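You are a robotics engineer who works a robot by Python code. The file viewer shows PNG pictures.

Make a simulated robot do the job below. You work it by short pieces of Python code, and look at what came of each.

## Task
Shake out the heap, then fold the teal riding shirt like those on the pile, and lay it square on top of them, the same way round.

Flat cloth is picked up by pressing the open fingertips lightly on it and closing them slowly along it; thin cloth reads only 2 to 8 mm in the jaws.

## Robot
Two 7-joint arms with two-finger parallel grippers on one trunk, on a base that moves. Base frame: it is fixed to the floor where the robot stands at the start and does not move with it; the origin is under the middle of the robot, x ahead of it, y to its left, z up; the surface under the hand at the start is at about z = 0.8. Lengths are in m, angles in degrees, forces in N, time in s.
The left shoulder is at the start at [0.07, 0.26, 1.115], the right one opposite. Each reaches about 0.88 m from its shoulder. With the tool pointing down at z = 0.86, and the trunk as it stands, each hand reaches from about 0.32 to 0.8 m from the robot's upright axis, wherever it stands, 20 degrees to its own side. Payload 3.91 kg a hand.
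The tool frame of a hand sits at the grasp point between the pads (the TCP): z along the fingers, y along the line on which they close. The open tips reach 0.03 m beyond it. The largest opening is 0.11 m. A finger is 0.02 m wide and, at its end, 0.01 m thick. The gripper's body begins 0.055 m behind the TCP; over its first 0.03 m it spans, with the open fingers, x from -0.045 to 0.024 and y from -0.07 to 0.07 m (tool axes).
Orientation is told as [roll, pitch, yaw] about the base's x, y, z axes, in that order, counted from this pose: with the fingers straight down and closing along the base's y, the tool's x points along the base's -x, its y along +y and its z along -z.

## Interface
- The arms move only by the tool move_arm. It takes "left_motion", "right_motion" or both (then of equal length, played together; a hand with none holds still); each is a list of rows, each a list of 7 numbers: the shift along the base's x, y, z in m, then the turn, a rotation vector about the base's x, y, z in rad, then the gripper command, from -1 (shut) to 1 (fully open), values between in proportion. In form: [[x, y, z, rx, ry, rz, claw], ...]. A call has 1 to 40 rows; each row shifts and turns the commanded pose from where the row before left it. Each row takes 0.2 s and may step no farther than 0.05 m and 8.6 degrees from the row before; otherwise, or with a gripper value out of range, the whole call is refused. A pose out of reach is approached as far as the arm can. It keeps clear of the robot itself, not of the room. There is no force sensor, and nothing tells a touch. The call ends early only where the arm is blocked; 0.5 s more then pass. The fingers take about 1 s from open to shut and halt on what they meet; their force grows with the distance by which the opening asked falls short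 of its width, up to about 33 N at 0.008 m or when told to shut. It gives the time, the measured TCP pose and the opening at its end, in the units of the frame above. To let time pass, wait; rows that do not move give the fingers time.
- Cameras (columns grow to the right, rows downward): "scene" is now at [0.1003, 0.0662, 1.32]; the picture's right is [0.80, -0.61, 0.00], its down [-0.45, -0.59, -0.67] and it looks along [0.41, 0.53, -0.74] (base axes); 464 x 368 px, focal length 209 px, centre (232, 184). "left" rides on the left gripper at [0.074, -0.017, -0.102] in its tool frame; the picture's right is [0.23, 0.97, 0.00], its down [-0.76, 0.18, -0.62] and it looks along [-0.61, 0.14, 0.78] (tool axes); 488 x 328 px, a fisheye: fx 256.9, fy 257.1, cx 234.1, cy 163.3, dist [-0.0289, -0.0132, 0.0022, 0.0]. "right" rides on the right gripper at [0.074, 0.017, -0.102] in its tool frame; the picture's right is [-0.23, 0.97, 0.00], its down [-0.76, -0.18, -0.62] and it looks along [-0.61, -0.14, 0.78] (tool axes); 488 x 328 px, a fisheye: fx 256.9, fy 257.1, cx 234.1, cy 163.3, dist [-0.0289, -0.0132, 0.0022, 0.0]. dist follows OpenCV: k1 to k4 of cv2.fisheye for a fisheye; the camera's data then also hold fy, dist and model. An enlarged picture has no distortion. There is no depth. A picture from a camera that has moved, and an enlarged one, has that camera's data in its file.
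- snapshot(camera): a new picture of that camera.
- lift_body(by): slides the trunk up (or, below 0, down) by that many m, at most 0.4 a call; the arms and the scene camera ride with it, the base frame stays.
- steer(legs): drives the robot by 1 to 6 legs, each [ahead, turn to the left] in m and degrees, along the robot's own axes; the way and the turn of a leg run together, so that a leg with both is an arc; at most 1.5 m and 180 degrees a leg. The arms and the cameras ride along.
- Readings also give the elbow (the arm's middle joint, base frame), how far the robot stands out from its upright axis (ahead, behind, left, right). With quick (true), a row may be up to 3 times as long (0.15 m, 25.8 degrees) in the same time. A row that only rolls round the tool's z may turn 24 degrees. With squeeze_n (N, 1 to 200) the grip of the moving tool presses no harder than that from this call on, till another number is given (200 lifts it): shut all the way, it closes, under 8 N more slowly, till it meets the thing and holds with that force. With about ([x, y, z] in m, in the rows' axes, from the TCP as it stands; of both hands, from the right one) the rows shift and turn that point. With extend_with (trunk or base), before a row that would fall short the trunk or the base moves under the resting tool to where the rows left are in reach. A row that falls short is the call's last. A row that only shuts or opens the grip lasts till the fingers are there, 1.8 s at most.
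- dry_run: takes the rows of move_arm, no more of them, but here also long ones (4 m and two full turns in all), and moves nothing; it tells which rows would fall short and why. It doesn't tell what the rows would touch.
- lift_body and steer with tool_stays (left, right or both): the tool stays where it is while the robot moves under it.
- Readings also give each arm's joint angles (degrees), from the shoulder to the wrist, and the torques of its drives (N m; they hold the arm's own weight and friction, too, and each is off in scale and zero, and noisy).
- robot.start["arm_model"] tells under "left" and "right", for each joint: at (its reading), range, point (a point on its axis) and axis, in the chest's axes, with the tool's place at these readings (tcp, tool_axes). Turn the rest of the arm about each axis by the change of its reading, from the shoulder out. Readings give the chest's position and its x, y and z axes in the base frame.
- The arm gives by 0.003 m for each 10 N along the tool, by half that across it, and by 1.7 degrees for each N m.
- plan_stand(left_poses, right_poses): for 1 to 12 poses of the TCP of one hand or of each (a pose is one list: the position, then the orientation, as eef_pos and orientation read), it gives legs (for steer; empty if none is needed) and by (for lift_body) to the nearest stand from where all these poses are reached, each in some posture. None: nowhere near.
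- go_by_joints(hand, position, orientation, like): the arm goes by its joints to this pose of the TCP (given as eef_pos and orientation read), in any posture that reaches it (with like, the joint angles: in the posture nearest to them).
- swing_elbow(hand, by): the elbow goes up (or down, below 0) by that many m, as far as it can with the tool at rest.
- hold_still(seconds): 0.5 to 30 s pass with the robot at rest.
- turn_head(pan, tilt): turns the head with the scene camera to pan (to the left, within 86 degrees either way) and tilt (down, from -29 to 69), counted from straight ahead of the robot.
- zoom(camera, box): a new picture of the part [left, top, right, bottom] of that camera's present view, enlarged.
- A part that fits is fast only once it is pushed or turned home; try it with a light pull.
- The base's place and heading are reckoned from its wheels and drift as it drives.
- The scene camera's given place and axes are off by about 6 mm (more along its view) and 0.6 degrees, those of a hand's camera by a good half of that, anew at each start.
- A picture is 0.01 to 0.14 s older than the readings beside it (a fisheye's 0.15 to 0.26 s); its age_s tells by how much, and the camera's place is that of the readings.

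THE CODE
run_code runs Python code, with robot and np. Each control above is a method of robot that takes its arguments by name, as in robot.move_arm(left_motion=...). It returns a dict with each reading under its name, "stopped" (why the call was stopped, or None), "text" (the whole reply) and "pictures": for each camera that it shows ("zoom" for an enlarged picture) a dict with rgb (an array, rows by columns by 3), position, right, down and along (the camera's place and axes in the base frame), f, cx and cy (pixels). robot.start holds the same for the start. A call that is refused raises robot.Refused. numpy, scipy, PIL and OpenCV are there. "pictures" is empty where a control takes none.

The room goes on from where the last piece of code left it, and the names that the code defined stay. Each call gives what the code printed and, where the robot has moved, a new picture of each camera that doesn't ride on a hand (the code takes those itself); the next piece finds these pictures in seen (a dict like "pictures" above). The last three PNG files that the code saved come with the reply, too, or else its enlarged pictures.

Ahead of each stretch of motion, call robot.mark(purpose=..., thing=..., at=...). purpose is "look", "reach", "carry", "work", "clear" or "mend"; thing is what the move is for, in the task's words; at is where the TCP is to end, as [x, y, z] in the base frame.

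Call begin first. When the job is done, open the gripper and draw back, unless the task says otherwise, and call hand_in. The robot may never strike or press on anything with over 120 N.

Request:
begin()

```text
The code runs in /workdir/runs/start0.
time: 0.0
left_eef_pos: [0.3647, 0.5232, 1.0771]
left_orientation: [0.0, 0.0, 0.0]
left_grip_width: 0.1101
left_joint angles: [-2.8, 135.1, 0.5, 113.0, -65.8, 39.3, 123.2]
left_joint torques: [8.62, 10.47, 6.09, -5.42, 0.04, 0.01, -0.02]
left_elbow: [0.114, 0.527, 1.381]
right_eef_pos: [0.3121, 0.0511, 1.136]
right_orientation: [-0.1, 0.0, 0.0]
right_grip_width: 0.1101
right_joint angles: [144.4, -3.1, -90.8, 107.2, -63.5, 49.5, -147.8]
right_joint torques: [13.75, 8.12, 4.0, -6.31, 0.08, 0.06, -0.01]
right_elbow: [0.29, -0.209, 1.42]
trunk travel left (down, up): [-0.625, 0.315]
robot x, y, heading: [0.0014, -0.0013, 0.3]
stands out: [0.42, 0.28, 0.61, 0.32]
chest position: [0.0001, 0.0003, 1.1149]
chest axes: [[1.0, 0.0, -0.0001], [0.0, 1.0, -0.0002], [0.0001, 0.0002, 1.0]]
head pan, tilt: [52.7, 47.9]
at 0 s; pictures: scene
```

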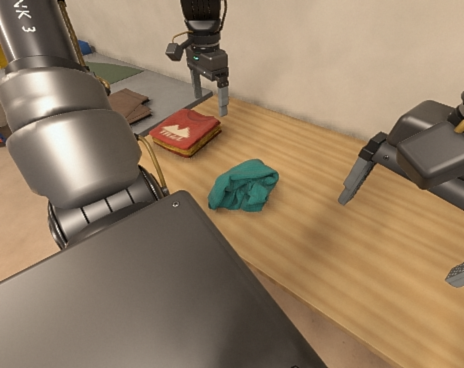

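```python
import cv2, json
from PIL import Image
def save(p,name,scale=1):
    im=Image.fromarray(p['rgb'])
    if scale!=1: im=im.resize((int(im.width*scale),int(im.height*scale)),Image.LANCZOS)
    im.save(name)
print(robot.start.keys())
print(robot.start['arm_model'])
s=robot.snapshot(camera='scene'); print(s['text'])
P0=s['pictures']['scene']
print({k:v for k,v in P0.items() if k!='rgb'})
l=robot.snapshot(camera='left')['pictures']['left']
r=robot.snapshot(camera='right')['pictures']['right']
print({k:v for k,v in l.items() if k!='rgb'})
save(l,'l.png',2);save(r,'r.png',2)
z=robot.zoom(camera='scene',box=[130,90,300,225])['pictures']['zoom']
print({k:v for k,v in z.items() if k!='rgb'}, z['rgb'].shape)
save(z,'z.png',2)
```

```text
dict_keys(['stopped', 'text', 'time', 'left_eef_pos', 'left_orientation', 'left_grip_width', 'left_joint angles', 'left_joint torques', 'left_elbow', 'right_eef_pos', 'right_orientation', 'right_grip_width', 'right_joint angles', 'right_joint torques', 'right_elbow', 'trunk travel left (down, up)', 'robot x, y, heading', 'stands out', 'chest position', 'chest axes', 'head pan, tilt', 'pictures', 'arm_model'])
{'left': {'at': [-2.84, 135.1, 0.46, 113.05, -65.76, 39.32, 123.22], 'range': [[-66.0, 170.0], [-23.0, 147.0], [-147.0, 147.0], [2.0, 144.0], [-84.0, 84.0], [-115.0, 115.0], [-172.0, 172.0]], 'point': [[0.0699, 0.1875, 0.0001], [0.0699, 0.2599, 0.0001], [0.0739, 0.34, 0.0805], [0.1141, 0.5267, 0.2666], [0.3374, 0.4815, 0.2126], [0.3643, 0.5226, 0.1526], [0.3644, 0.5226, 0.0976]], 'axis': [[0.0, -1.0, -0.0002], [0.9988, 0.0, -0.0495], [-0.035, -0.7057, -0.7076], [-0.0269, 0.7085, -0.7052], [-0.4233, -0.6472, -0.634], [-0.8367, 0.5476, -0.0003], [-0.0005, -0.0003, 1.0]], 'slides': [False, False, False, False, False, False, False], 'tcp':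 [0.3644, 0.5226, -0.0374], 'tool_axes': [[-1.0, -0.0002, -0.0005], [-0.0002, 1.0, 0.0003], [0.0005, 0.0003, -1.0]]}, 'right': {'at': [144.36, -3.09, -90.84, 107.24, -63.52, 49.47, -147.76], 'range': [[-66.0, 170.0], [-23.0, 147.0], [-147.0, 147.0], [2.0, 144.0], [-84.0, 84.0], [-115.0, 115.0], [-172.0, 172.0]], 'point': [[0.0699, -0.1881, 0.0], [0.0699, -0.2604, 0.0], [0.1359, -0.2543, 0.0922], [0.2894, -0.2091, 0.3055], [0.2621, 0.0193, 0.2617], [0.3119, 0.0507, 0.2113], [0.3119, 0.0506, 0.1563]], 'axis': [[0.0, -1.0, -0.0002], [0.8128, 0.0001, -0.5826], [0.5817, 0.0538, 0.8116], [-0.8132, 0.0144, 0.5819], [0.5498, 0.3472, 0.7597], [-0.5336, 0.8457, -0.0004], [-0.0003, -0.0006, -1.0]], 'slides': [False, False, False, False, False, False, False], 'tcp': [0.3119, 0.0505, 0.0213], 'tool_axes': [[-1.0, -0.0001, 0.0003], [-0.0001, 1.0, -0.0006], [-0.0003, -0.0006, -1.0]]}}
taken
{'position': array([0.1003, 0.0662, 1.32  ]), 'right': array([ 7.957e-01, -6.057e-01,  1.000e-04]), 'down': array([-0.4494, -0.5904, -0.6704]), 'along': array([ 0.4061,  0.5334, -0.742 ]), 'f': 209.1, 'cx': 232.0, 'cy': 184.0, 'age_s': 0.04}
{'position': array([0.2899, 0.5073, 1.1787]), 'right': array([-2.275e-01,  9.738e-01,  1.000e-04]), 'down': array([0.7615, 0.1778, 0.6233]), 'along': array([ 0.6069,  0.1418, -0.782 ]), 'f': 256.9, 'cx': 234.1, 'cy': 163.3, 'fy': 257.1, 'dist': array([-0.0289, -0.0132,  0.0022,  0.    ]), 'model': 'fisheye', 'age_s': 0.217}
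{'position': array([0.1003, 0.0662, 1.32  ]), 'right': array([ 7.957e-01, -6.057e-01,  1.000e-04]), 'down': array([-0.4494, -0.5904, -0.6704]), 'along': array([ 0.4061,  0.5334, -0.742 ]), 'f': 570.0, 'cx': 278.3, 'cy': 256.2, 'age_s': 0.04} (368, 464, 3)
at 0 s; pictures: l.png, r.png, z.png
```

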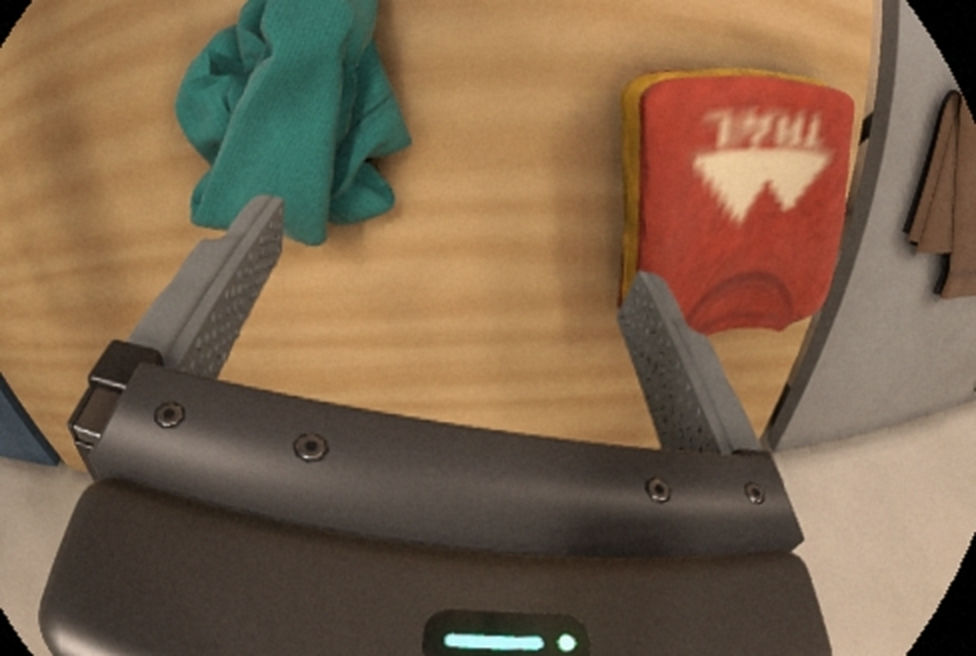

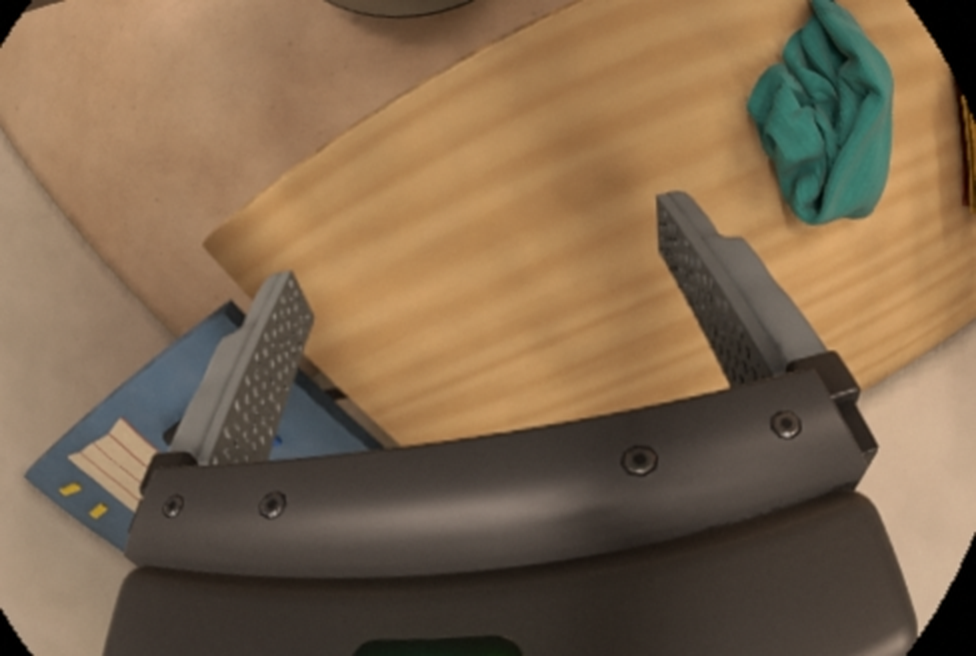

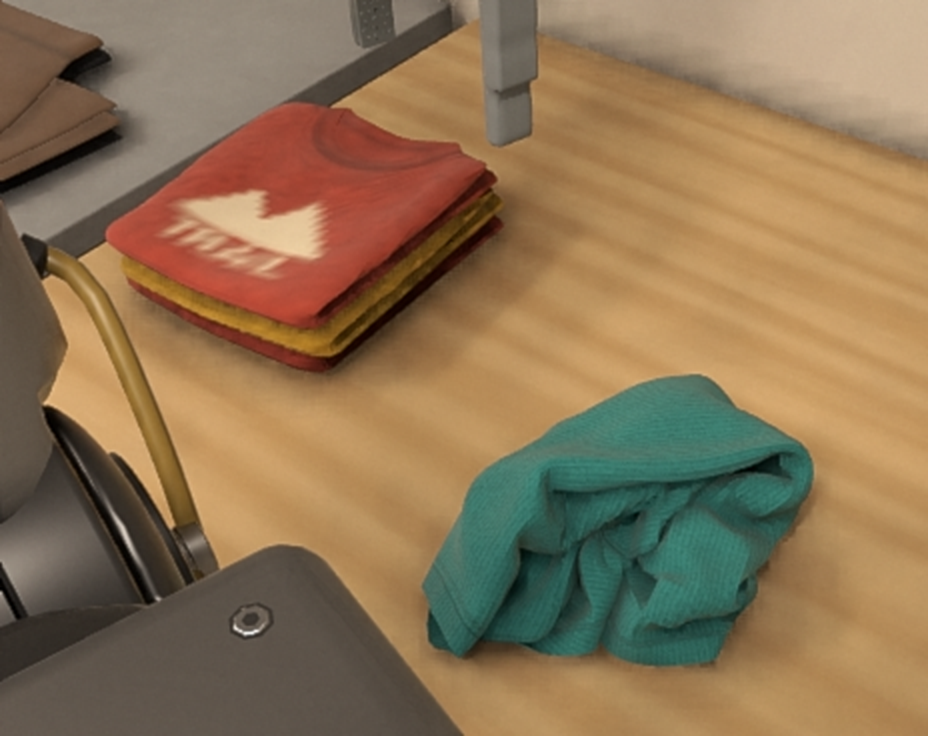

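```python
def proj(p,X):
    X=np.asarray(X,float); d=X-np.asarray(p['position'])
    x=d@np.asarray(p['right']); y=d@np.asarray(p['down']); z=d@np.asarray(p['along'])
    if p.get('model')=='fisheye':
        r=np.hypot(x,y); th=np.arctan2(r,z); k=p['dist']
        td=th*(1+k[0]*th**2+k[1]*th**4+k[2]*th**6+k[3]*th**8)
        s=td/np.maximum(r,1e-9)
        u=p['cx']+p['f']*x*s; v=p['cy']+p['fy']*y*s
        u=np.where(th<1.25,u,-1e4)
    else:
        zz=np.where(z>1e-3,z,1e-9)
        u=p['cx']+p['f']*x/zz; v=p['cy']+p['f']*y/zz
    return np.stack([u,v],-1)
def ray(p,u,v):
    if p.get('model')=='fisheye':
        a=(u-p['cx'])/p['f']; b=(v-p['cy'])/p['fy']; td=np.hypot(a,b); th=td; k=p['dist']
        for _ in range(20): th=td/(1+k[0]*th**2+k[1]*th**4+k[2]*th**6+k[3]*th**8)
        s=np.sin(th)/max(td,1e-9); c=np.array([a*s,b*s,np.cos(th)])
    else:
        c=np.array([(u-p['cx'])/p['f'],(v-p['cy'])/p['f'],1.0])
    d=c[0]*np.asarray(p['right'])+c[1]*np.asarray(p['down'])+c[2]*np.asarray(p['along'])
    return d/np.linalg.norm(d)
def bp(p,u,v,z=0.8):
    d=ray(p,u,v); o=np.asarray(p['position']); return o+d*(z-o[2])/d[2]
def tri(obs):
    A=np.zeros((3,3)); b=np.zeros(3)
    for p,u,v in obs:
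        d=ray(p,u,v); M=np.eye(3)-np.outer(d,d); A+=M; b+=M@np.asarray(p['position'])
    X=np.linalg.solve(A,b)
    return X,[np.round(proj(p,X)-[u,v],1) for p,u,v in obs]
def ortho(p,xr=(0.1,0.9),yr=(-0.4,0.9),z=0.8,res=0.0013,grid=0.1):
    xs=np.arange(xr[1],xr[0],-res); ys=np.arange(yr[1],yr[0],-res)
    Y,X=np.meshgrid(ys,xs)
    uv=proj(p,np.stack([X,Y,np.full_like(X,z)],-1)).astype(np.float32)
    im=cv2.remap(p['rgb'],np.clip(uv[...,0],-1e4,1e4),np.clip(uv[...,1],-1e4,1e4),cv2.INTER_CUBIC)
    im=np.ascontiguousarray(im)
    if grid:
        ov=im.copy()
        for gx in np.arange(np.ceil(xr[0]/grid-1e-6)*grid,xr[1]+1e-6,grid):
            r=int(round((xr[1]-gx)/res)); cv2.line(ov,(0,r),(im.shape[1],r),(255,255,255),1); cv2.putText(im,'%.2f'%gx,(2,r-2),0,0.4,(0,0,255),1);cv2.putText(ov,'%.2f'%gx,(2,r-2),0,0.4,(0,0,255),1)
        for gy in np.arange(np.ceil(yr[0]/grid-1e-6)*grid,yr[1]+1e-6,grid):
            c=int(round((yr[1]-gy)/res)); cv2.line(ov,(c,0),(c,im.shape[0]),(255,255,255),1); cv2.putText(im,'%.2f'%gy,(c+2,12),0,0.4,(0,0,255),1);cv2.putText(ov,'%.2f'%gy,(c+2,12),0,0.4,(0,0,255),1)
        im=cv2.addWeighted(im,0.7,ov,0.3,0)
    return im
def sv(a,name): Image.fromarray(a).save(name)
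L0,R0,Z0=l,r,z
sv(ortho(P0),'o1.png');sv(ortho(l),'o2.png');sv(ortho(r,yr=(-0.6,0.7)),'o3.png')
```

```text
at 0 s; pictures: o1.png, o2.png, o3.png
```

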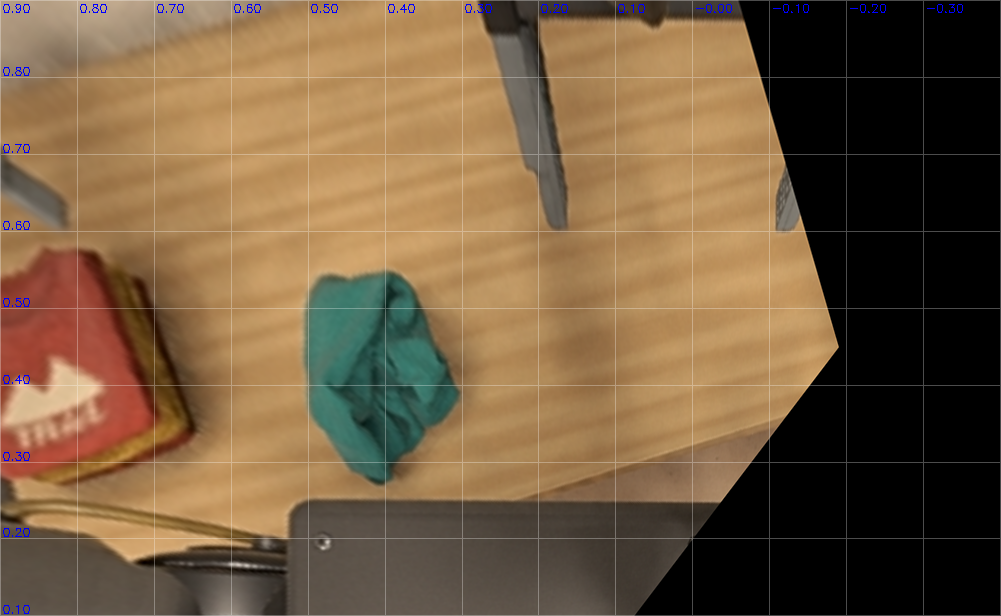

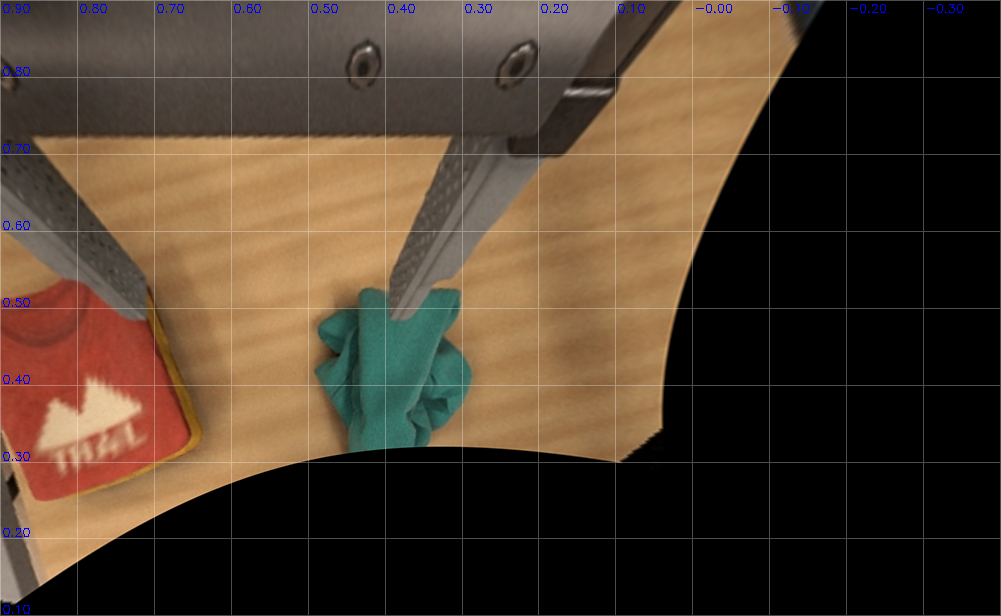

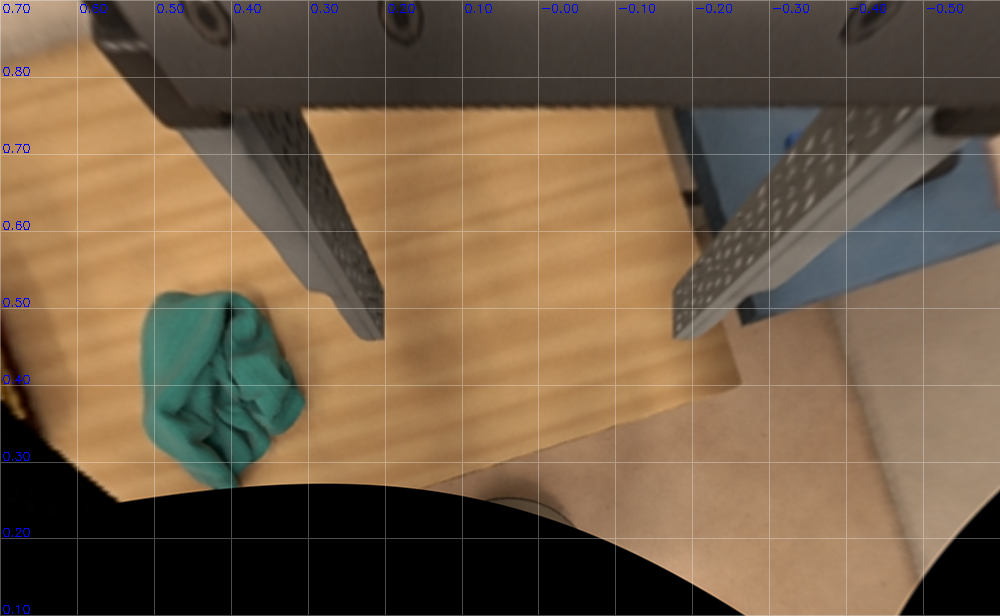

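```python
z1=robot.zoom(camera='scene',box=[145,100,225,163])['pictures']['zoom']; save(z1,'z1.png',2)
z2=robot.zoom(camera='left',box=[290,20,450,180])['pictures']['zoom']; save(z2,'z2.png',2)
z3=robot.zoom(camera='left',box=[70,0,230,130])['pictures']['zoom']; save(z3,'z3.png',2)
print({k:v for k,v in z2.items() if k!='rgb'}, z2['rgb'].shape)
```

```text
{'position': array([0.2899, 0.5073, 1.1787]), 'right': array([-2.275e-01,  9.738e-01,  1.000e-04]), 'down': array([0.7615, 0.1778, 0.6233]), 'along': array([ 0.6069,  0.1418, -0.782 ]), 'f': 389.1, 'cx': -86.5, 'cy': 416.5, 'age_s': 0.217} (488, 488, 3)
at 0 s; pictures: z1.png, z2.png, z3.png
```

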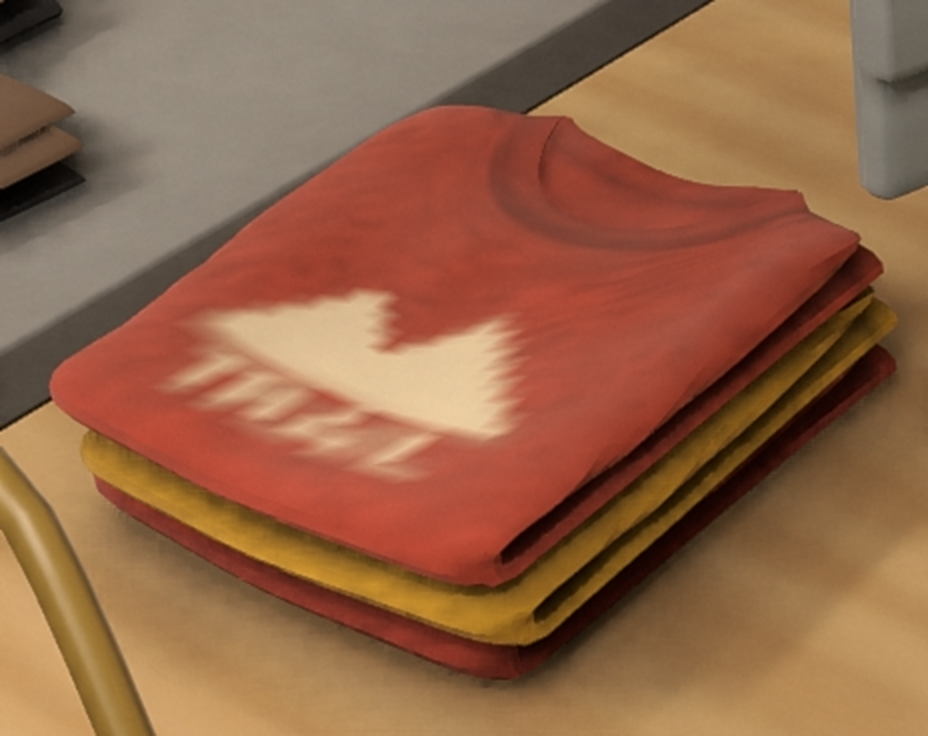

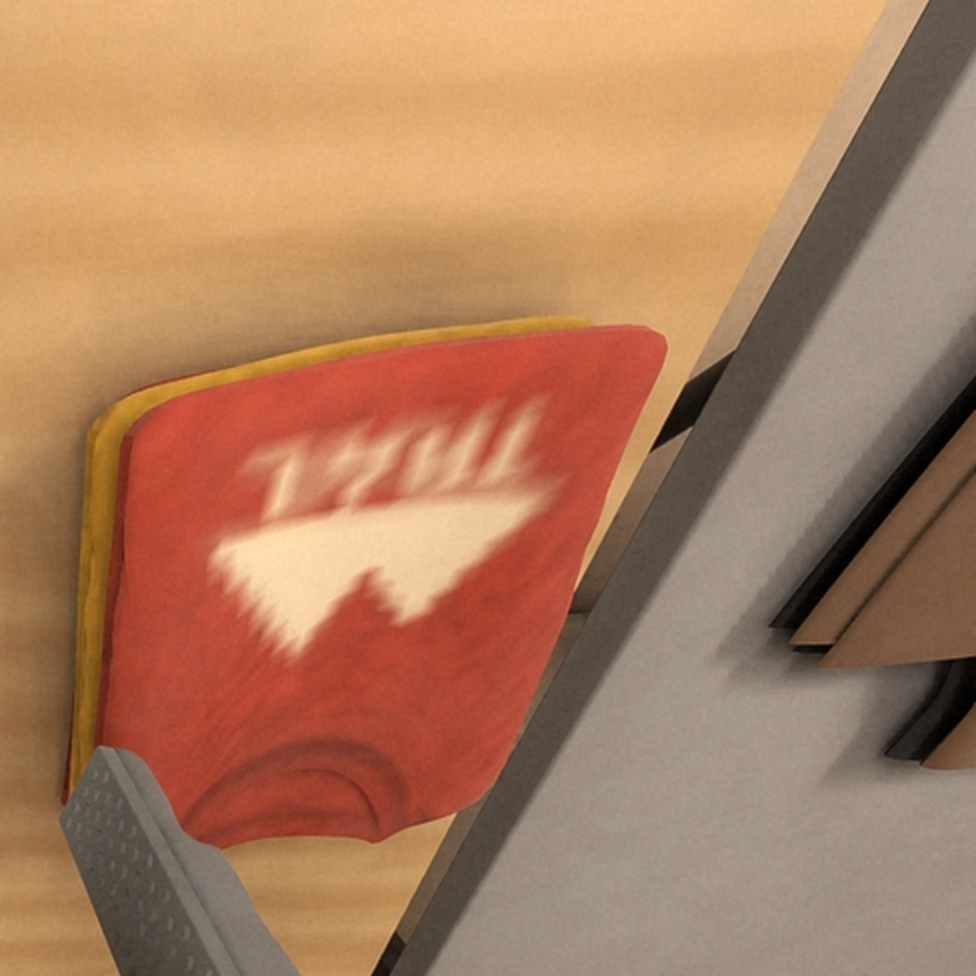

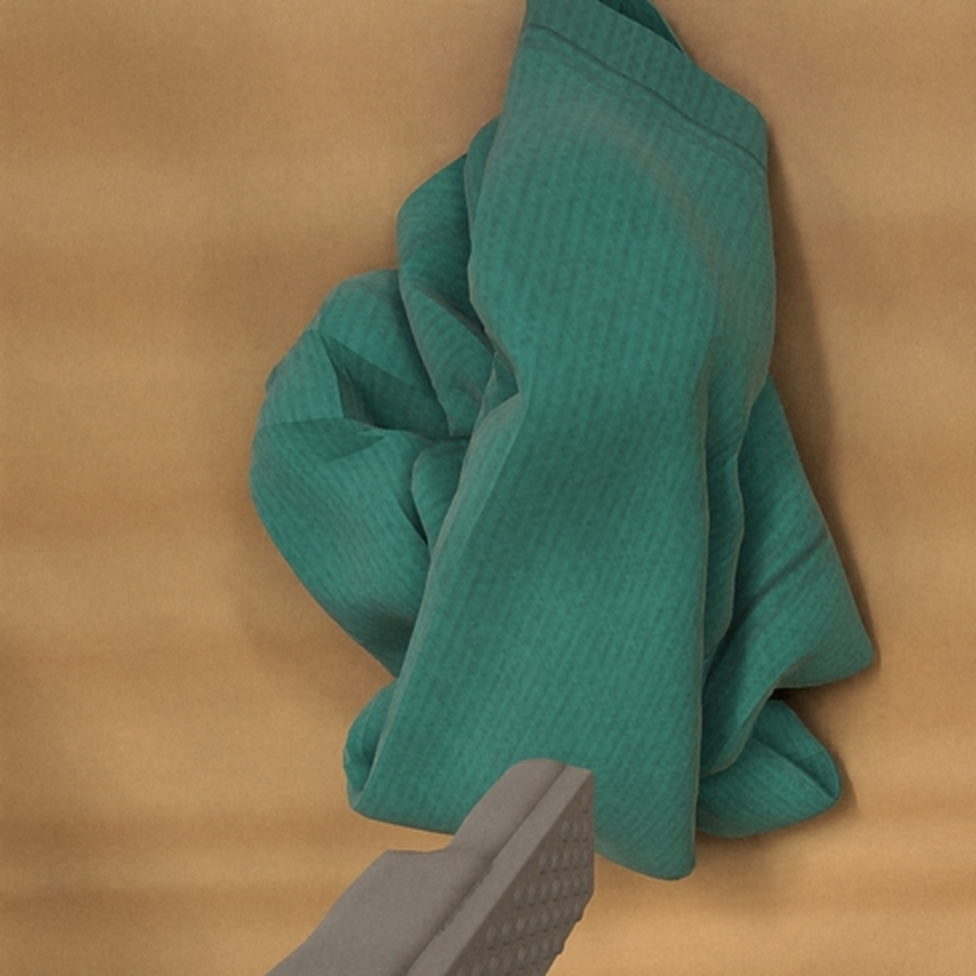

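```python
pairs={'nl':((52,385),(665,340)),'nr':((495,585),(130,430)),'cl':((567,117),(378,842)),'notch':((385,350),(372,570)),'lbase':((200,325),(553,485)),'rbase':((490,440),(213,552)),'rpeak':((505,320),(292,655)),'lpeak':((375,293),(410,622))}
for k,(a,b) in pairs.items():
    X,e=tri([(z1,a[0]/2,a[1]/2),(z2,b[0]/2,b[1]/2)]); print(k,X.round(3),e)
for k,a in {'fr':(858,240),'cr':(803,192),'fl':(440,105),'nl':(52,385),'nr':(495,585)}.items(): print(k,bp(z1,a[0]/2,a[1]/2,0.845).round(3))
for k,a in {'bottom nr':(510,680),'bottom fr':(893,370),'bottom nl':(97,495)}.items(): print(k,bp(z1,a[0]/2,a[1]/2,0.80).round(3))
sv(ortho(z2,xr=(0.15,0.6),yr=(0.55,1.0),z=0.845,res=0.0005,grid=0.05),'o1.png')
sv(ortho(z1,xr=(0.15,0.6),yr=(0.55,1.0),z=0.845,res=0.0005,grid=0.05),'o2.png')
# table edges
print(bp(R0,204/2,243/2),bp(R0,578/2,0))
print(bp(P0,240,256),bp(P0,400,367),bp(P0,213,93),bp(P0,360,143), bp(P0,140,138))
```

```text
nl [0.259 0.796 0.861] [array([-3.5, -1.3]), array([-4.6,  1.9])]
nr [0.33  0.636 0.845] [array([-5.1,  0.5]), array([-3.3,  3.3])]
cl [0.485 0.857 0.853] [array([-5.3,  1.5]), array([-3.2,  2.7])]
notch [0.354 0.751 0.86 ] [array([-6. , -0.3]), array([-5. ,  3.1])]
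lbase [0.308 0.788 0.869] [array([-5.3, -1.4]), array([-5.9,  2.6])]
rbase [0.361 0.686 0.857] [array([-1.7,  0.2]), array([-1.1,  1. ])]
rpeak [0.396 0.743 0.858] [array([-5. ,  0.6]), array([-3.4,  2.7])]
lpeak [0.369 0.782 0.86 ] [array([-3.3, -0.1]), array([-2.8,  1.6])]
fr [0.535 0.728 0.845]
cr [0.538 0.768 0.845]
fl [0.461 0.908 0.845]
nl [0.266 0.819 0.845]
nr [0.333 0.634 0.845]
bottom nr [0.335 0.642 0.8  ]
bottom fr [0.535 0.709 0.8  ]
bottom nl [0.268 0.817 0.8  ]
[ 0.40172971 -0.25972276  0.8       ] [0.26525604 0.15374915 0.8       ]
[0.25092733 0.23026119 0.8       ] [ 0.35551514 -0.11772853  0.8       ] [0.71168145 1.04253498 0.8       ] [0.93615239 0.30332396 0.8       ] [0.23574899 0.87937781 0.8       ]
at 0 s; pictures: o1.png, o2.png
```

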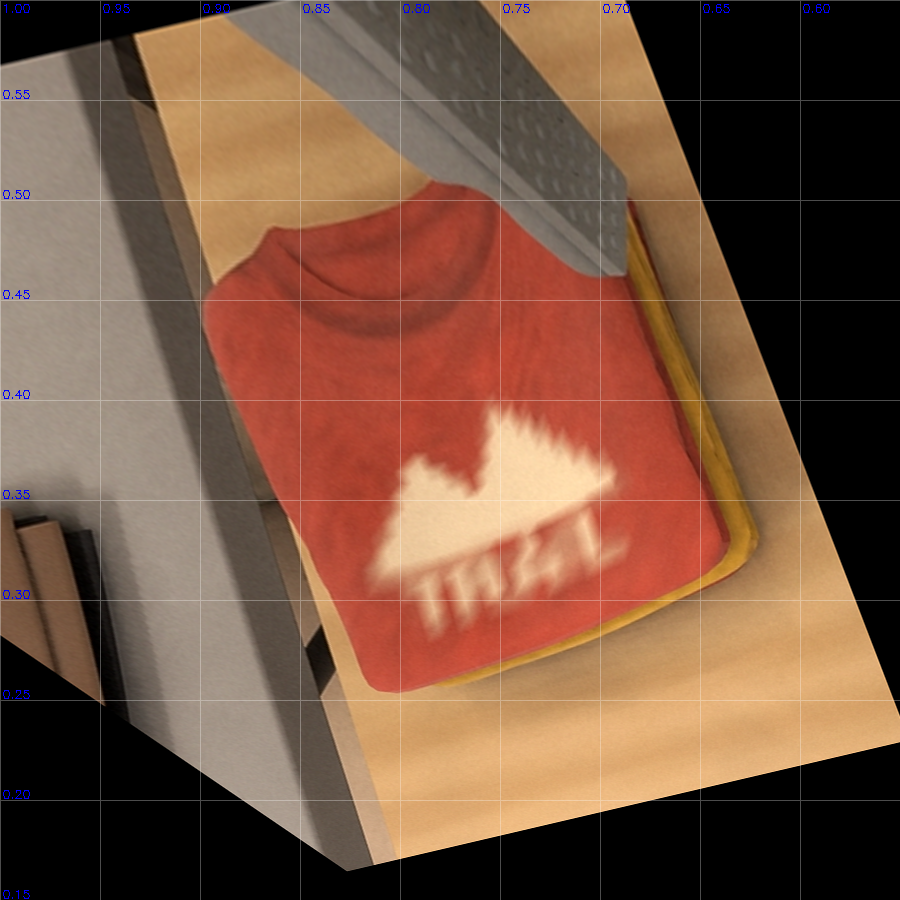

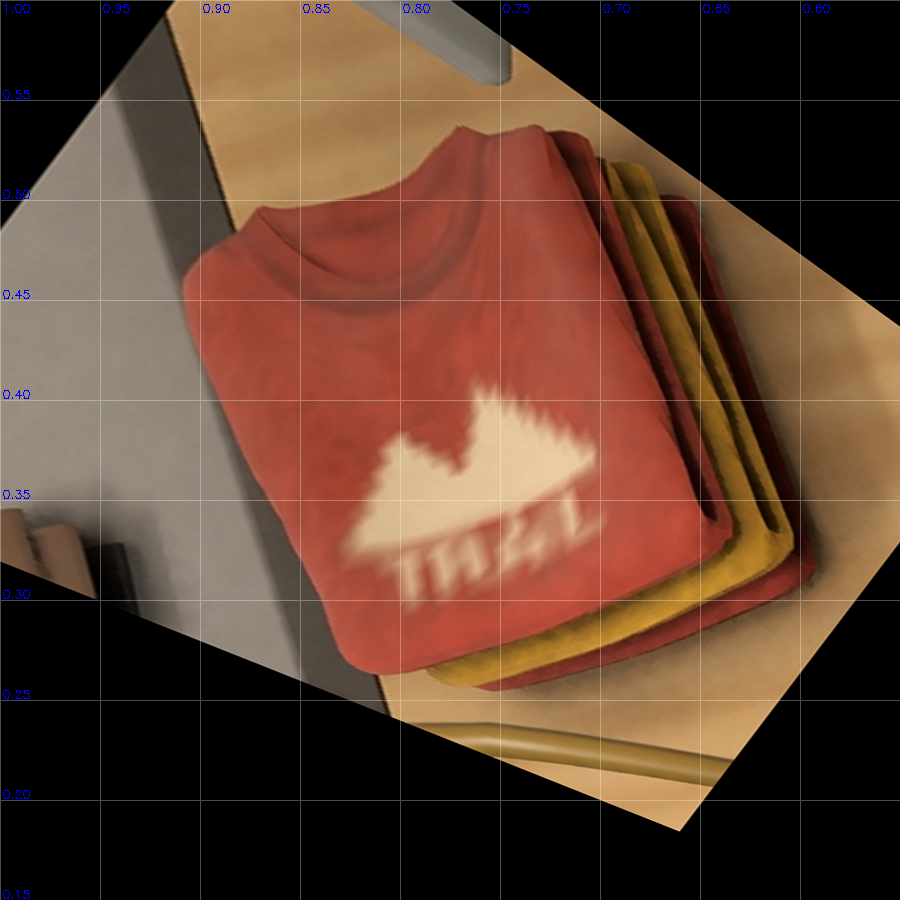

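```python
robot.mark(purpose='reach',thing='heap (teal riding shirt)',at=[0.40,0.41,0.85])
s=robot.steer(legs=[[0,17.2]]); print(s['text'])
s=robot.turn_head(pan=22,tilt=50); print(s['text'])
ST=s
```

```text
time: 1.8
left_eef_pos: [0.1878, 0.6098, 1.0771]
left_orientation: [0.0, 0.0, 17.7]
left_grip_width: 0.1101
left_joint angles: [-2.8, 135.1, 0.4, 113.0, -65.8, 39.3, 123.1]
left_joint torques: [9.22, 10.5, 5.87, -5.6, -0.01, 0.07, -0.09]
left_elbow: [-0.052, 0.537, 1.381]
right_eef_pos: [0.2814, 0.1442, 1.136]
right_orientation: [-0.1, 0.0, 17.7]
right_grip_width: 0.1101
right_joint angles: [144.4, -3.1, -90.9, 107.2, -63.5, 49.5, -147.8]
right_joint torques: [13.4, 8.25, 4.07, -6.5, 0.1, 0.04, -0.01]
right_elbow: [0.339, -0.111, 1.42]
trunk travel left (down, up): [-0.625, 0.315]
robot x, y, heading: [0.0016, -0.0004, 17.6]
stands out: [0.42, 0.28, 0.61, 0.32]
chest position: [-0.0004, 0.0006, 1.1149]
chest axes: [[0.9527, 0.304, 0.0002], [-0.304, 0.9527, -0.0007], [-0.0004, 0.0006, 1.0]]
head pan, tilt: [52.7, 47.9]
time: 3.1
left_eef_pos: [0.1883, 0.6095, 1.0772]
left_orientation: [0.0, 0.0, 17.7]
left_grip_width: 0.1101
left_joint angles: [-2.8, 135.1, 0.4, 113.0, -65.8, 39.3, 123.1]
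left_joint torques: [9.11, 10.51, 6.22, -5.49, 0.07, 0.03, -0.06]
left_elbow: [-0.051, 0.537, 1.381]
right_eef_pos: [0.2819, 0.1438, 1.1359]
right_orientation: [-0.1, 0.0, 17.7]
right_grip_width: 0.1101
right_joint angles: [144.4, -3.1, -90.9, 107.2, -63.5, 49.5, -147.8]
right_joint torques: [13.46, 7.72, 4.01, -6.36, 0.15, 0.01, 0.0]
right_elbow: [0.339, -0.111, 1.42]
trunk travel left (down, up): [-0.625, 0.315]
robot x, y, heading: [0.0016, -0.0004, 17.6]
stands out: [0.42, 0.28, 0.61, 0.32]
chest position: [0.0001, 0.0003, 1.1149]
chest axes: [[0.9527, 0.3039, -0.0001], [-0.3039, 0.9527, -0.0002], [0.0001, 0.0002, 1.0]]
head pan, tilt: [22.0, 49.9]
at 3 s; pictures: scene
```

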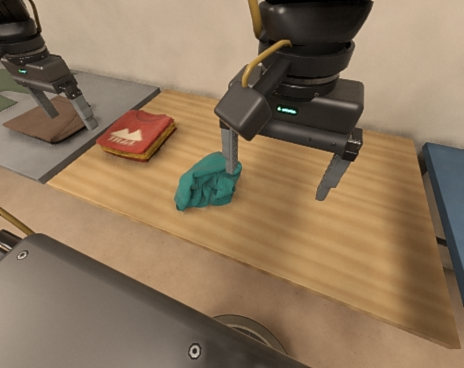

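```python
from scipy.spatial.transform import Rotation as Rot, Slerp
TH=np.radians(17.6)
RT=Rot.from_euler('z',TH).as_matrix()   # table->base
def t2b(p): return RT@np.asarray(p,float)
def b2t(p): return RT.T@np.asarray(p,float)
def camT(p):
    q=dict(p)
    for k in ('position','right','down','along'): q[k]=b2t(p[k])
    return q
def snap(c): return camT(robot.snapshot(camera=c)['pictures'][c])
def zoom(c,box): return camT(robot.zoom(camera=c,box=[int(b) for b in box])['pictures']['zoom'])
def zoomat(c,X,half,p=None):
    p=p or snap(c); u,v=proj(p,X); H,W=p['rgb'].shape[:2]
    hw=half; hh=half*(H/W if c=='scene' else 1)
    hh=min(hh,H/2); hw=min(hw,W/2)
    u=np.clip(u,hw,W-hw); v=np.clip(v,hh,H-hh)
    return zoom(c,[u-hw,v-hh,u+hw,v+hh])
S1=snap('scene');L1=snap('left');R1=snap('right')
a=zoomat('scene',[0.51,0.27,0.82],45,S1); save(a,'a.png',2)
b=zoomat('right',[0.51,0.27,0.82],75,R1); save(b,'b.png',2)
sv(ortho(S1,xr=(0.2,1.1),yr=(-0.45,0.9),res=0.0014),'c.png')
print(S1['position'],R1['position'],L1['position'])
```

```text
[0.12507491 0.03082396 1.3171    ] [0.23748217 0.06933822 1.2372    ] [0.28956103 0.50834054 1.1788    ]
at 3 s; pictures: a.png, b.png, c.png
```

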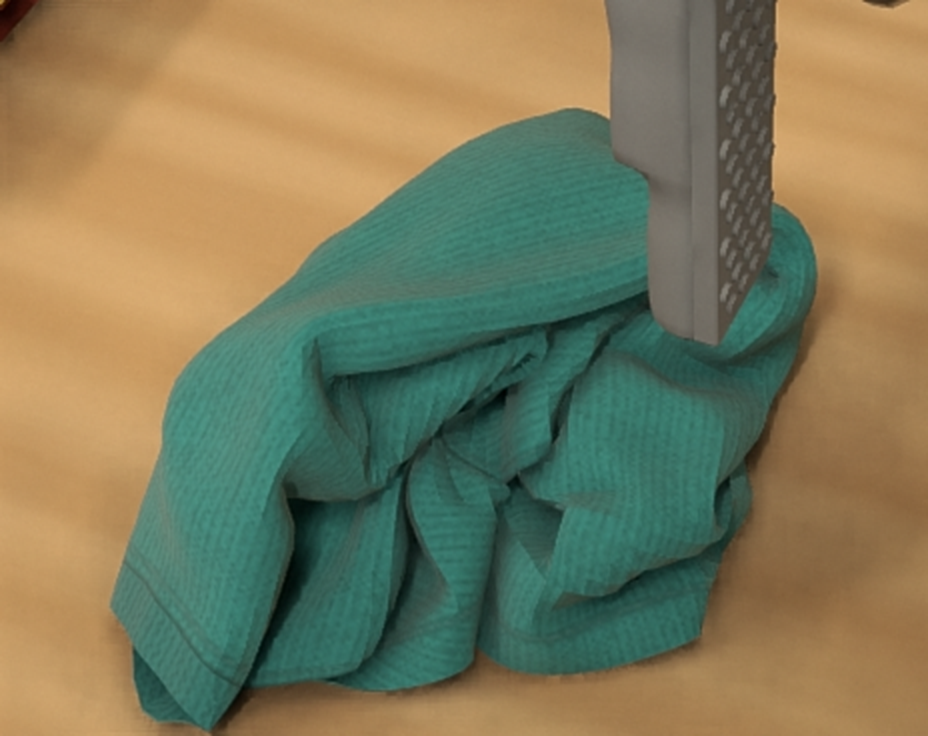

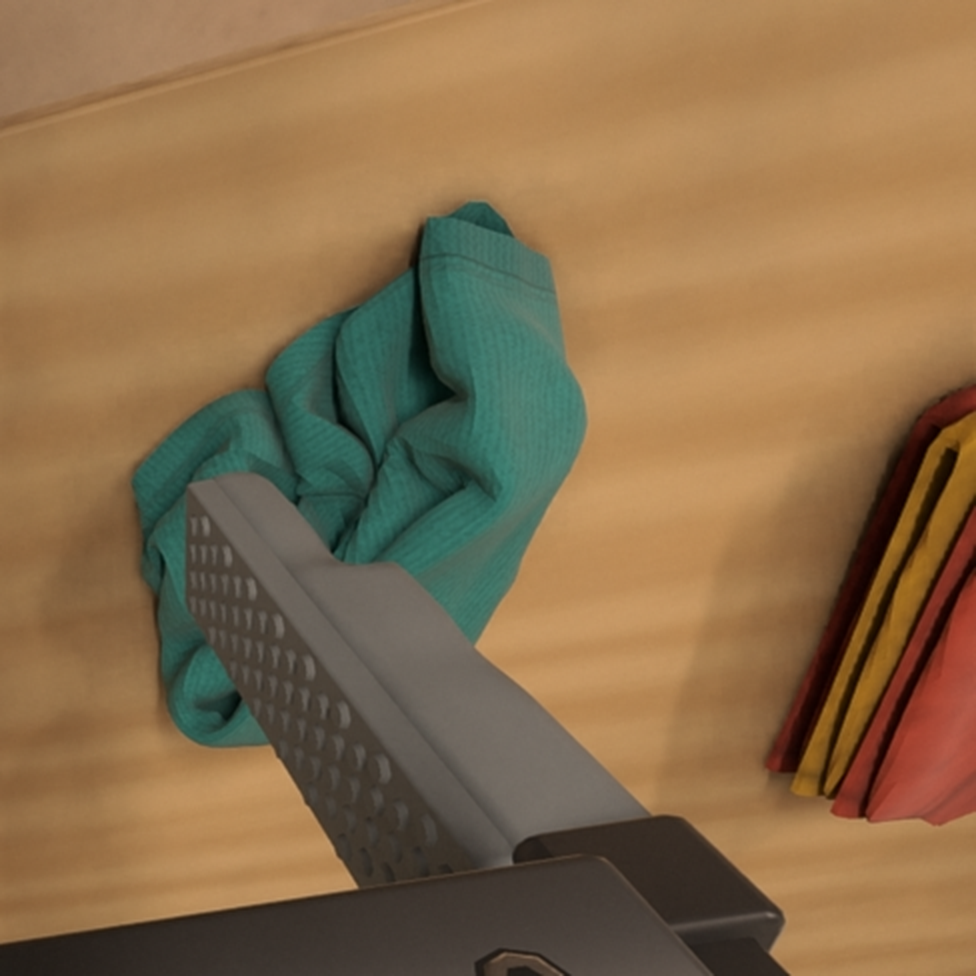

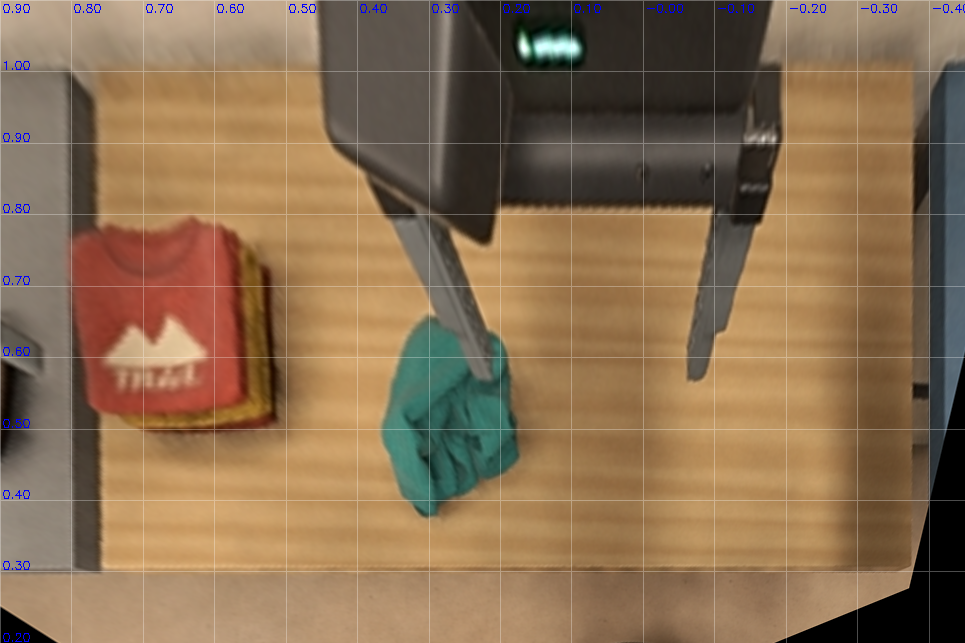

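```python
z3T=camT(z3)
for k,(pa,pb,pl) in {'cuffL':((112,605),(548,258),(765,120)),'cuffR':((212,728),(425,220),None),'stitchL':((125,560),(555,292),(767,168)),'stitchR':((240,685),(421,257),(525,27)),'crease':((315,340),(497,497),(520,395))}.items():
    obs=[(a,pa[0]/2,pa[1]/2),(b,pb[0]/2,pb[1]/2)]
    if pl: obs.append((z3T,pl[0]/2,pl[1]/2))
    X,e=tri(obs); print(k,X.round(3),e)
R0m=np.diag([-1.,1,-1])
def upd(s):
    global ST
    if 'left_eef_pos' in s: ST=s
    return s
def pose(h,s=None):
    s=s or ST
    p=b2t(s[h+'_eef_pos']); R=RT.T@Rot.from_euler('xyz',s[h+'_orientation'],degrees=True).as_matrix()@R0m
    return p,R
def E(roll=0,pitch=0,yaw=0): return Rot.from_euler('xyz',[roll,pitch,yaw],degrees=True).as_matrix()@R0m
def ZY(z,y):
    z=np.asarray(z,float); z=z/np.linalg.norm(z); y=np.asarray(y,float); y=y-z*(y@z); y/=np.linalg.norm(y)
    return np.stack([np.cross(y,z),y,z],1)
def eul(R): return Rot.from_matrix(R@R0m.T).as_euler('xyz',degrees=True)
def topose(p,R): return list(map(float,t2b(p)))+list(map(float,eul(RT@R)))
GR={'left':0.11,'right':0.11}
from scipy.interpolate import PchipInterpolator, CubicHermiteSpline
def track(h,kfs,ns,start=None):
    p,R=start or pose(h); g=GR[h]
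    Ps=[p];Rs=[R];Gs=[g]
    for k in kfs:
        k=tuple(k)+(None,)*(3-len(k))
        Ps.append(np.asarray(k[0],float) if k[0] is not None else Ps[-1]); Rs.append(k[1] if k[1] is not None else Rs[-1]); Gs.append(k[2] if k[2] is not None else Gs[-1])
    t=np.concatenate([[0],np.cumsum(ns)]).astype(float); tt=np.arange(0,t[-1]+0.5)
    Ps=np.array(Ps)
    d=PchipInterpolator(t,Ps).derivative()(t)
    d[0]=0.4*(Ps[1]-Ps[0])/ns[0]; d[-1]=0.3*(Ps[-1]-Ps[-2])/ns[-1]
    P=CubicHermiteSpline(t,Ps,d)(tt)
    RR=Slerp(t,Rot.from_matrix(np.array(Rs)))(tt).as_matrix()
    G=np.interp(tt,t,Gs)
    return P,RR,G
def torows(P,RR,G):
    rows=[]
    for i in range(1,len(P)):
        dp=t2b(P[i]-P[i-1]); dr=t2b(Rot.from_matrix(RR[i]@RR[i-1].T).as_rotvec())
        rows.append([float(x) for x in list(dp)+list(dr)+[np.clip(G[i]/0.055-1,-1,1)]])
    return rows
def brief(s):
    out='t=%.1f stopped=%s'%(s['time'],s['stopped'])
    for h in ('left','right'):
        p,R=pose(h,s); out+='\n %s p=%s e=%s w=%.4f q=%s elb=%s'%(h,p.round(4),eul(R).round(1),s[h+'_grip_width'],np.round(s[h+'_joint angles']).astype(int),b2t(s[h+'_elbow']).round(2))
    out+='\n chest %s base %s'%(b2t(s['chest position']).round(3),s['robot x, y, heading'])
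    print(out)
def go(ns,left=None,right=None,dry=False,**kw):
    args={};ends={}
    for h,k in (('left',left),('right',right)):
        if k is None: continue
        P,RR,G=track(h,k,ns); rows=torows(P,RR,G); args[h+'_motion']=rows; ends[h]=G[-1]
        A=np.array(rows); ms=np.linalg.norm(A[:,:3],axis=1).max(); mr=np.degrees(np.linalg.norm(A[:,3:6],axis=1).max())
        if dry or ms>0.05 or mr>8.6: print(h,'rows',len(rows),'max step %.3f max turn %.1f'%(ms,mr))
    if dry:
        s=robot.dry_run(**args); print(s['text']); return s
    s=robot.move_arm(**args,**kw); upd(s); GR.update(ends); brief(s)
    if s['stopped']: print(s['text'])
    return s
def mark(purpose,thing,at): robot.mark(purpose=purpose,thing=thing,at=[float(x) for x in t2b(at)])
brief(ST)
```

```text
cuffL [0.4   0.337 0.802] [array([-7.9,  2. ]), array([-8.2, 10.3]), array([ 0.5, -9.4])]
cuffR [0.35  0.26  0.859] [array([-4.4, -3.3]), array([-4.6,  0.2])]
stitchL [0.411 0.337 0.812] [array([-8. ,  1.8]), array([-8.1,  9.8]), array([ 0.5, -8.6])]
stitchR [0.382 0.282 0.816] [array([-9.5,  3.1]), array([-5.8,  7.7]), array([-1.6, -2.9])]
crease [0.45  0.283 0.89 ] [array([-8. ,  0.1]), array([-8. ,  7.7]), array([ 0.2, -7.7])]
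t=3.1 stopped=None
 left p=[0.3638 0.524  1.0772] e=[0.  0.  0.1] w=0.1101 q=[ -3 135   0 113 -66  39 123] elb=[0.11 0.53 1.38]
 right p=[0.3122 0.0518 1.1359] e=[-0.1  0.   0.1] w=0.1101 q=[ 144   -3  -91  107  -64   50 -148] elb=[ 0.29 -0.21  1.42]
 chest [0.    0.    1.115] base [0.0016, -0.0004, 17.6]
at 3 s; pictures: none, as the robot has not moved
```

```python
ims=[ortho(p,xr=(0.33,0.68),yr=(0.15,0.42),z=0.81,res=0.0006,grid=0.05) for p in (z3T,a,b)]
sv(np.hstack(ims),'a.png')
s=go([8,4],left=[([0.40,0.32,0.92],E(0,0,-15),0.085),([0.40,0.312,0.832],)],right=[([0.38,-0.15,1.12],E(0,-20,30)),([0.40,-0.2,1.12],E(0,-35,45))],dry=True)
```

```text
left rows 12 max step 0.041 max turn 1.9
right rows 12 max step 0.033 max turn 5.3
right hand would fall short: row 6, 7, 8, 9, 10, 11, 12 (row 6: joint 7 at its end (1 is at the shoulder); short by 0.008 m and 1.0 degrees; another posture of the arm reaches the last pose; with extend_with the robot looks for a place from which the rows are in reach)
at 3 s; pictures: scene, a.png
```

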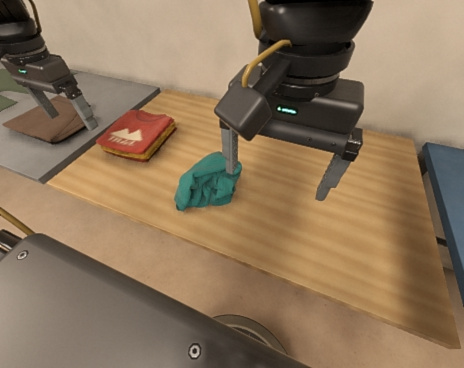

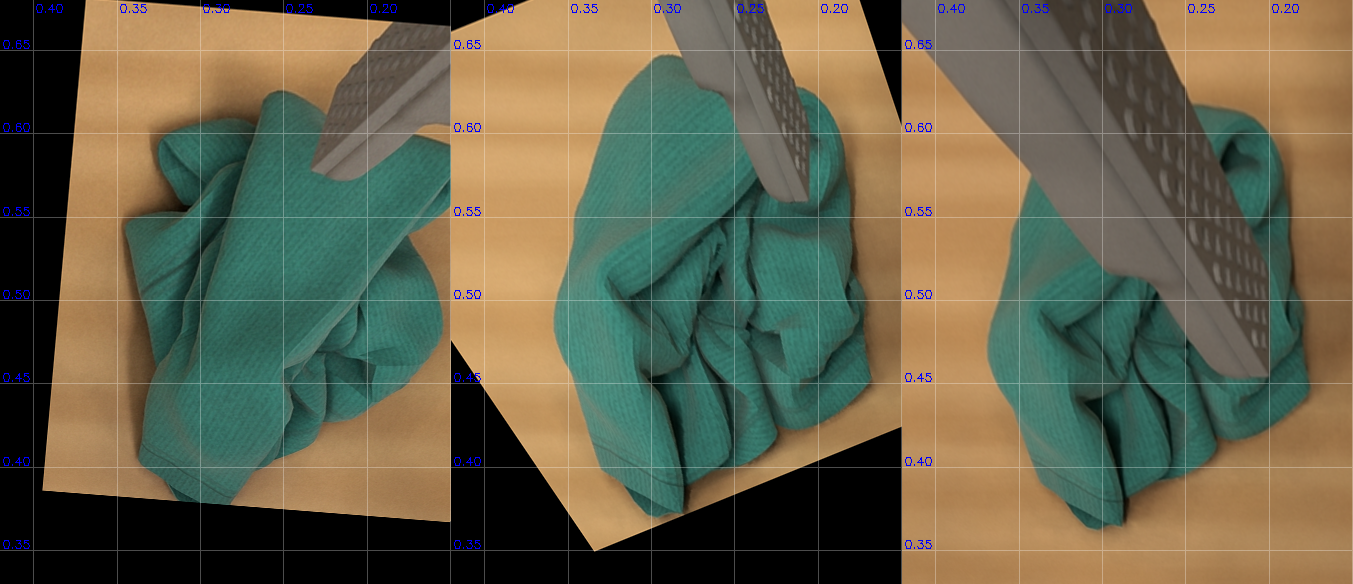

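```python
AM=robot.start['arm_model']
def fk(h,q,full=False):
    m=AM[h]; R=np.eye(3); t=np.zeros(3); pts=[];axs=[]
    for i in range(7):
        p0=np.array(m['point'][i]); a0=np.array(m['axis'][i]); a0=a0/np.linalg.norm(a0)
        pts.append(R@p0+t); axs.append(R@a0)
        Ri=Rot.from_rotvec(a0*np.radians(q[i]-m['at'][i])).as_matrix()
        t=R@(p0-Ri@p0)+t; R=R@Ri
    p=R@np.array(m['tcp'])+t; Rt=R@np.array(m['tool_axes']).T
    return (p,Rt,np.array(pts),np.array(axs)) if full else (p,Rt)
def chest(s=None):
    s=s or ST
    return b2t(s['chest position']), RT.T@np.array(s['chest axes']).T
def ik(h,p,R,q0,ch=None,it=60,center=0.0):
    c,Rc=ch or chest(); p=Rc.T@(np.asarray(p)-c); R=Rc.T@R
    rg=np.array(AM[h]['range']); q=np.array(q0,float)
    for _ in range(it):
        pp,RR,pts,axs=fk(h,q,True)
        e=np.concatenate([p-pp,0.3*Rot.from_matrix(R@RR.T).as_rotvec()])
        J=np.vstack([np.cross(axs,pp-pts).T,0.3*axs.T])
        Jp=J.T@np.linalg.inv(J@J.T+1e-4*np.eye(6))
        x=(q-rg.mean(1))/(np.ptp(rg,axis=1)/2)
        dq=Jp@e+center*(np.eye(7)-Jp@J)@(-x**5)
        dq*=min(1,0.3/max(abs(dq).max(),1e-9))
        q=np.clip(q+np.degrees(dq),rg[:,0],rg[:,1])
        if center==0 and np.linalg.norm(e)<1e-4: break
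    pp,RR,pts,axs=fk(h,q,True)
    return q,np.linalg.norm(p-pp)+0.3*np.linalg.norm(Rot.from_matrix(R@RR.T).as_rotvec()),Rc@pts[3]+c
for h,sg in (('left',1),('right',-1)):
    print(h,np.round(fk(h,[0]*7)[0],3),np.round(fk(h,[0,0,0,90,0,0,0])[0],3),'\n',np.round(fk(h,[0,0,0,90,0,0,0])[1],2))
rng=np.random.default_rng(0)
def sols(h,p,R,n=25,ch=None):
    rg=np.array(AM[h]['range']); out=[]
    for i in range(n):
        q,e,el=ik(h,p,R,rg[:,0]+rng.random(7)*np.ptp(rg,axis=1),ch,it=60,center=0.15)
        if e<0.004 and not any(abs(q-o[0]).max()<25 for o in out): out.append((q,el))
    for q,el in out: print('   ',q.round().astype(int),el.round(2))
for name,p,R in [('down0',[0.45,0.15,0.83],E()),('down180',[0.45,0.15,0.83],E(0,0,180)),('down-90',[0.45,0.15,0.83],E(0,0,-90)),('down90',[0.45,0.15,0.83],E(0,0,90)),('fwd camunder',[0.55,0.15,1.4],E(0,-90,0)),('fwd camtop',[0.55,0.15,1.4],E(0,-90,0)@Rot.from_euler('z',180,degrees=True).as_matrix())]:
    print(name); sols('left',p,R,12)
```

```text
left [ 0.07   0.26  -0.878] [ 0.6    0.26  -0.409] 
 [[-0. -0.  1.]
 [ 0.  1.  0.]
 [-1.  0. -0.]]
right [ 0.07  -0.26  -0.878] [ 0.601 -0.26  -0.409] 
 [[ 0.  0.  1.]
 [ 0.  1. -0.]
 [-1.  0.  0.]]
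down0
down180
    [ 104   20 -115  117  -67    3    4] [0.43 0.37 1.19]
down-90
    [ 103   20 -115  117  -67    3   94] [0.43 0.37 1.19]
down90
    [ 104   20 -115  117  -66    3  -86] [0.43 0.37 1.19]
fwd camunder
    [  93   11  -39  115   28 -113   12] [0.44 0.32 1.16]
fwd camtop
    [  85   -4  -13  116  -14 -113 -155] [0.45 0.23 1.11]
    [ 155   22 -105  113  -76  -31    0] [0.23 0.38 1.44]
at 3 s; pictures: none, as the robot has not moved
```

```python
def sols(h,p,R,n=40,ch=None,show=True):
    rg=np.array(AM[h]['range']); out=[]
    for i in range(n):
        q,e,el=ik(h,p,R,rg[:,0]+rng.random(7)*np.ptp(rg,axis=1),ch,it=40)
        if e<0.001 and not any(abs(q-o[0]).max()<20 for o in out): out.append((q,el,np.min(np.minimum(q-rg[:,0],rg[:,1]-q))))
    out.sort(key=lambda o:o[1][2])
    if show:
        for q,el,m in out: print('   ',q.round().astype(int),el.round(2),'margin %.0f'%m)
    return out
import time; t0=time.time()
for name,p,R in [('down0 cuff',[0.40,0.30,0.83],E(0,0,-28)),('down0',[0.55,0.15,0.83],E()),('down pitch-30',[0.55,0.15,0.83],E(0,-30,0)),('fwd camunder',[0.55,0.15,1.3],E(0,-90,0))]:
    print(name); sols('left',p,R,60)
print(time.time()-t0)
```

```text
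down0 cuff
    [ 93  49 -98 131 -84  -3 144] [0.34 0.52 1.12] margin 0
    [ 115   41 -134  131  -58   -2  144] [0.35 0.49 1.22] margin 13
    [-57 147  30 131 -43  -2 144] [0.36 0.45 1.27] margin 0
    [120 -20 143 131  41  -2 146] [0.4  0.15 1.27] margin 3
down0
    [ 91  19 -97  88 -84   2 159] [0.44 0.35 1.12] margin 0
down pitch-30
    [  24   -1  -17  117   -8 -111   24] [0.25 0.24 0.78] margin 4
    [  24  -20    9  115  -52 -114   37] [0.24 0.14 0.8 ] margin 1
    [  31   11  -37  116   25 -112   14] [0.28 0.31 0.8 ] margin 3
    [  42   19  -58  115   55 -114    6] [0.32 0.36 0.85] margin 1
    [ 118    4 -147  116  -36  -24 -169] [0.42 0.27 1.27] margin 0
fwd camunder
    [  69  -22    8  128  -54 -112   36] [0.41 0.12 1.02] margin 1
    [  76   12  -34  128    6 -111   30] [0.44 0.32 1.05] margin 4
    [  93   25  -63  128   41 -111   27] [0.42 0.4  1.15] margin 4
    [ 118   28 -101  127   78 -113   24] [0.38 0.41 1.28] margin 2
    [ 150   17 -112  127  -84  -41 -157] [0.26 0.35 1.43] margin 0
    [ 165    8 -134  128  -60  -39 -155] [0.19 0.29 1.47] margin 5
5.091093063354492
at 3 s; pictures: none, as the robot has not moved
```

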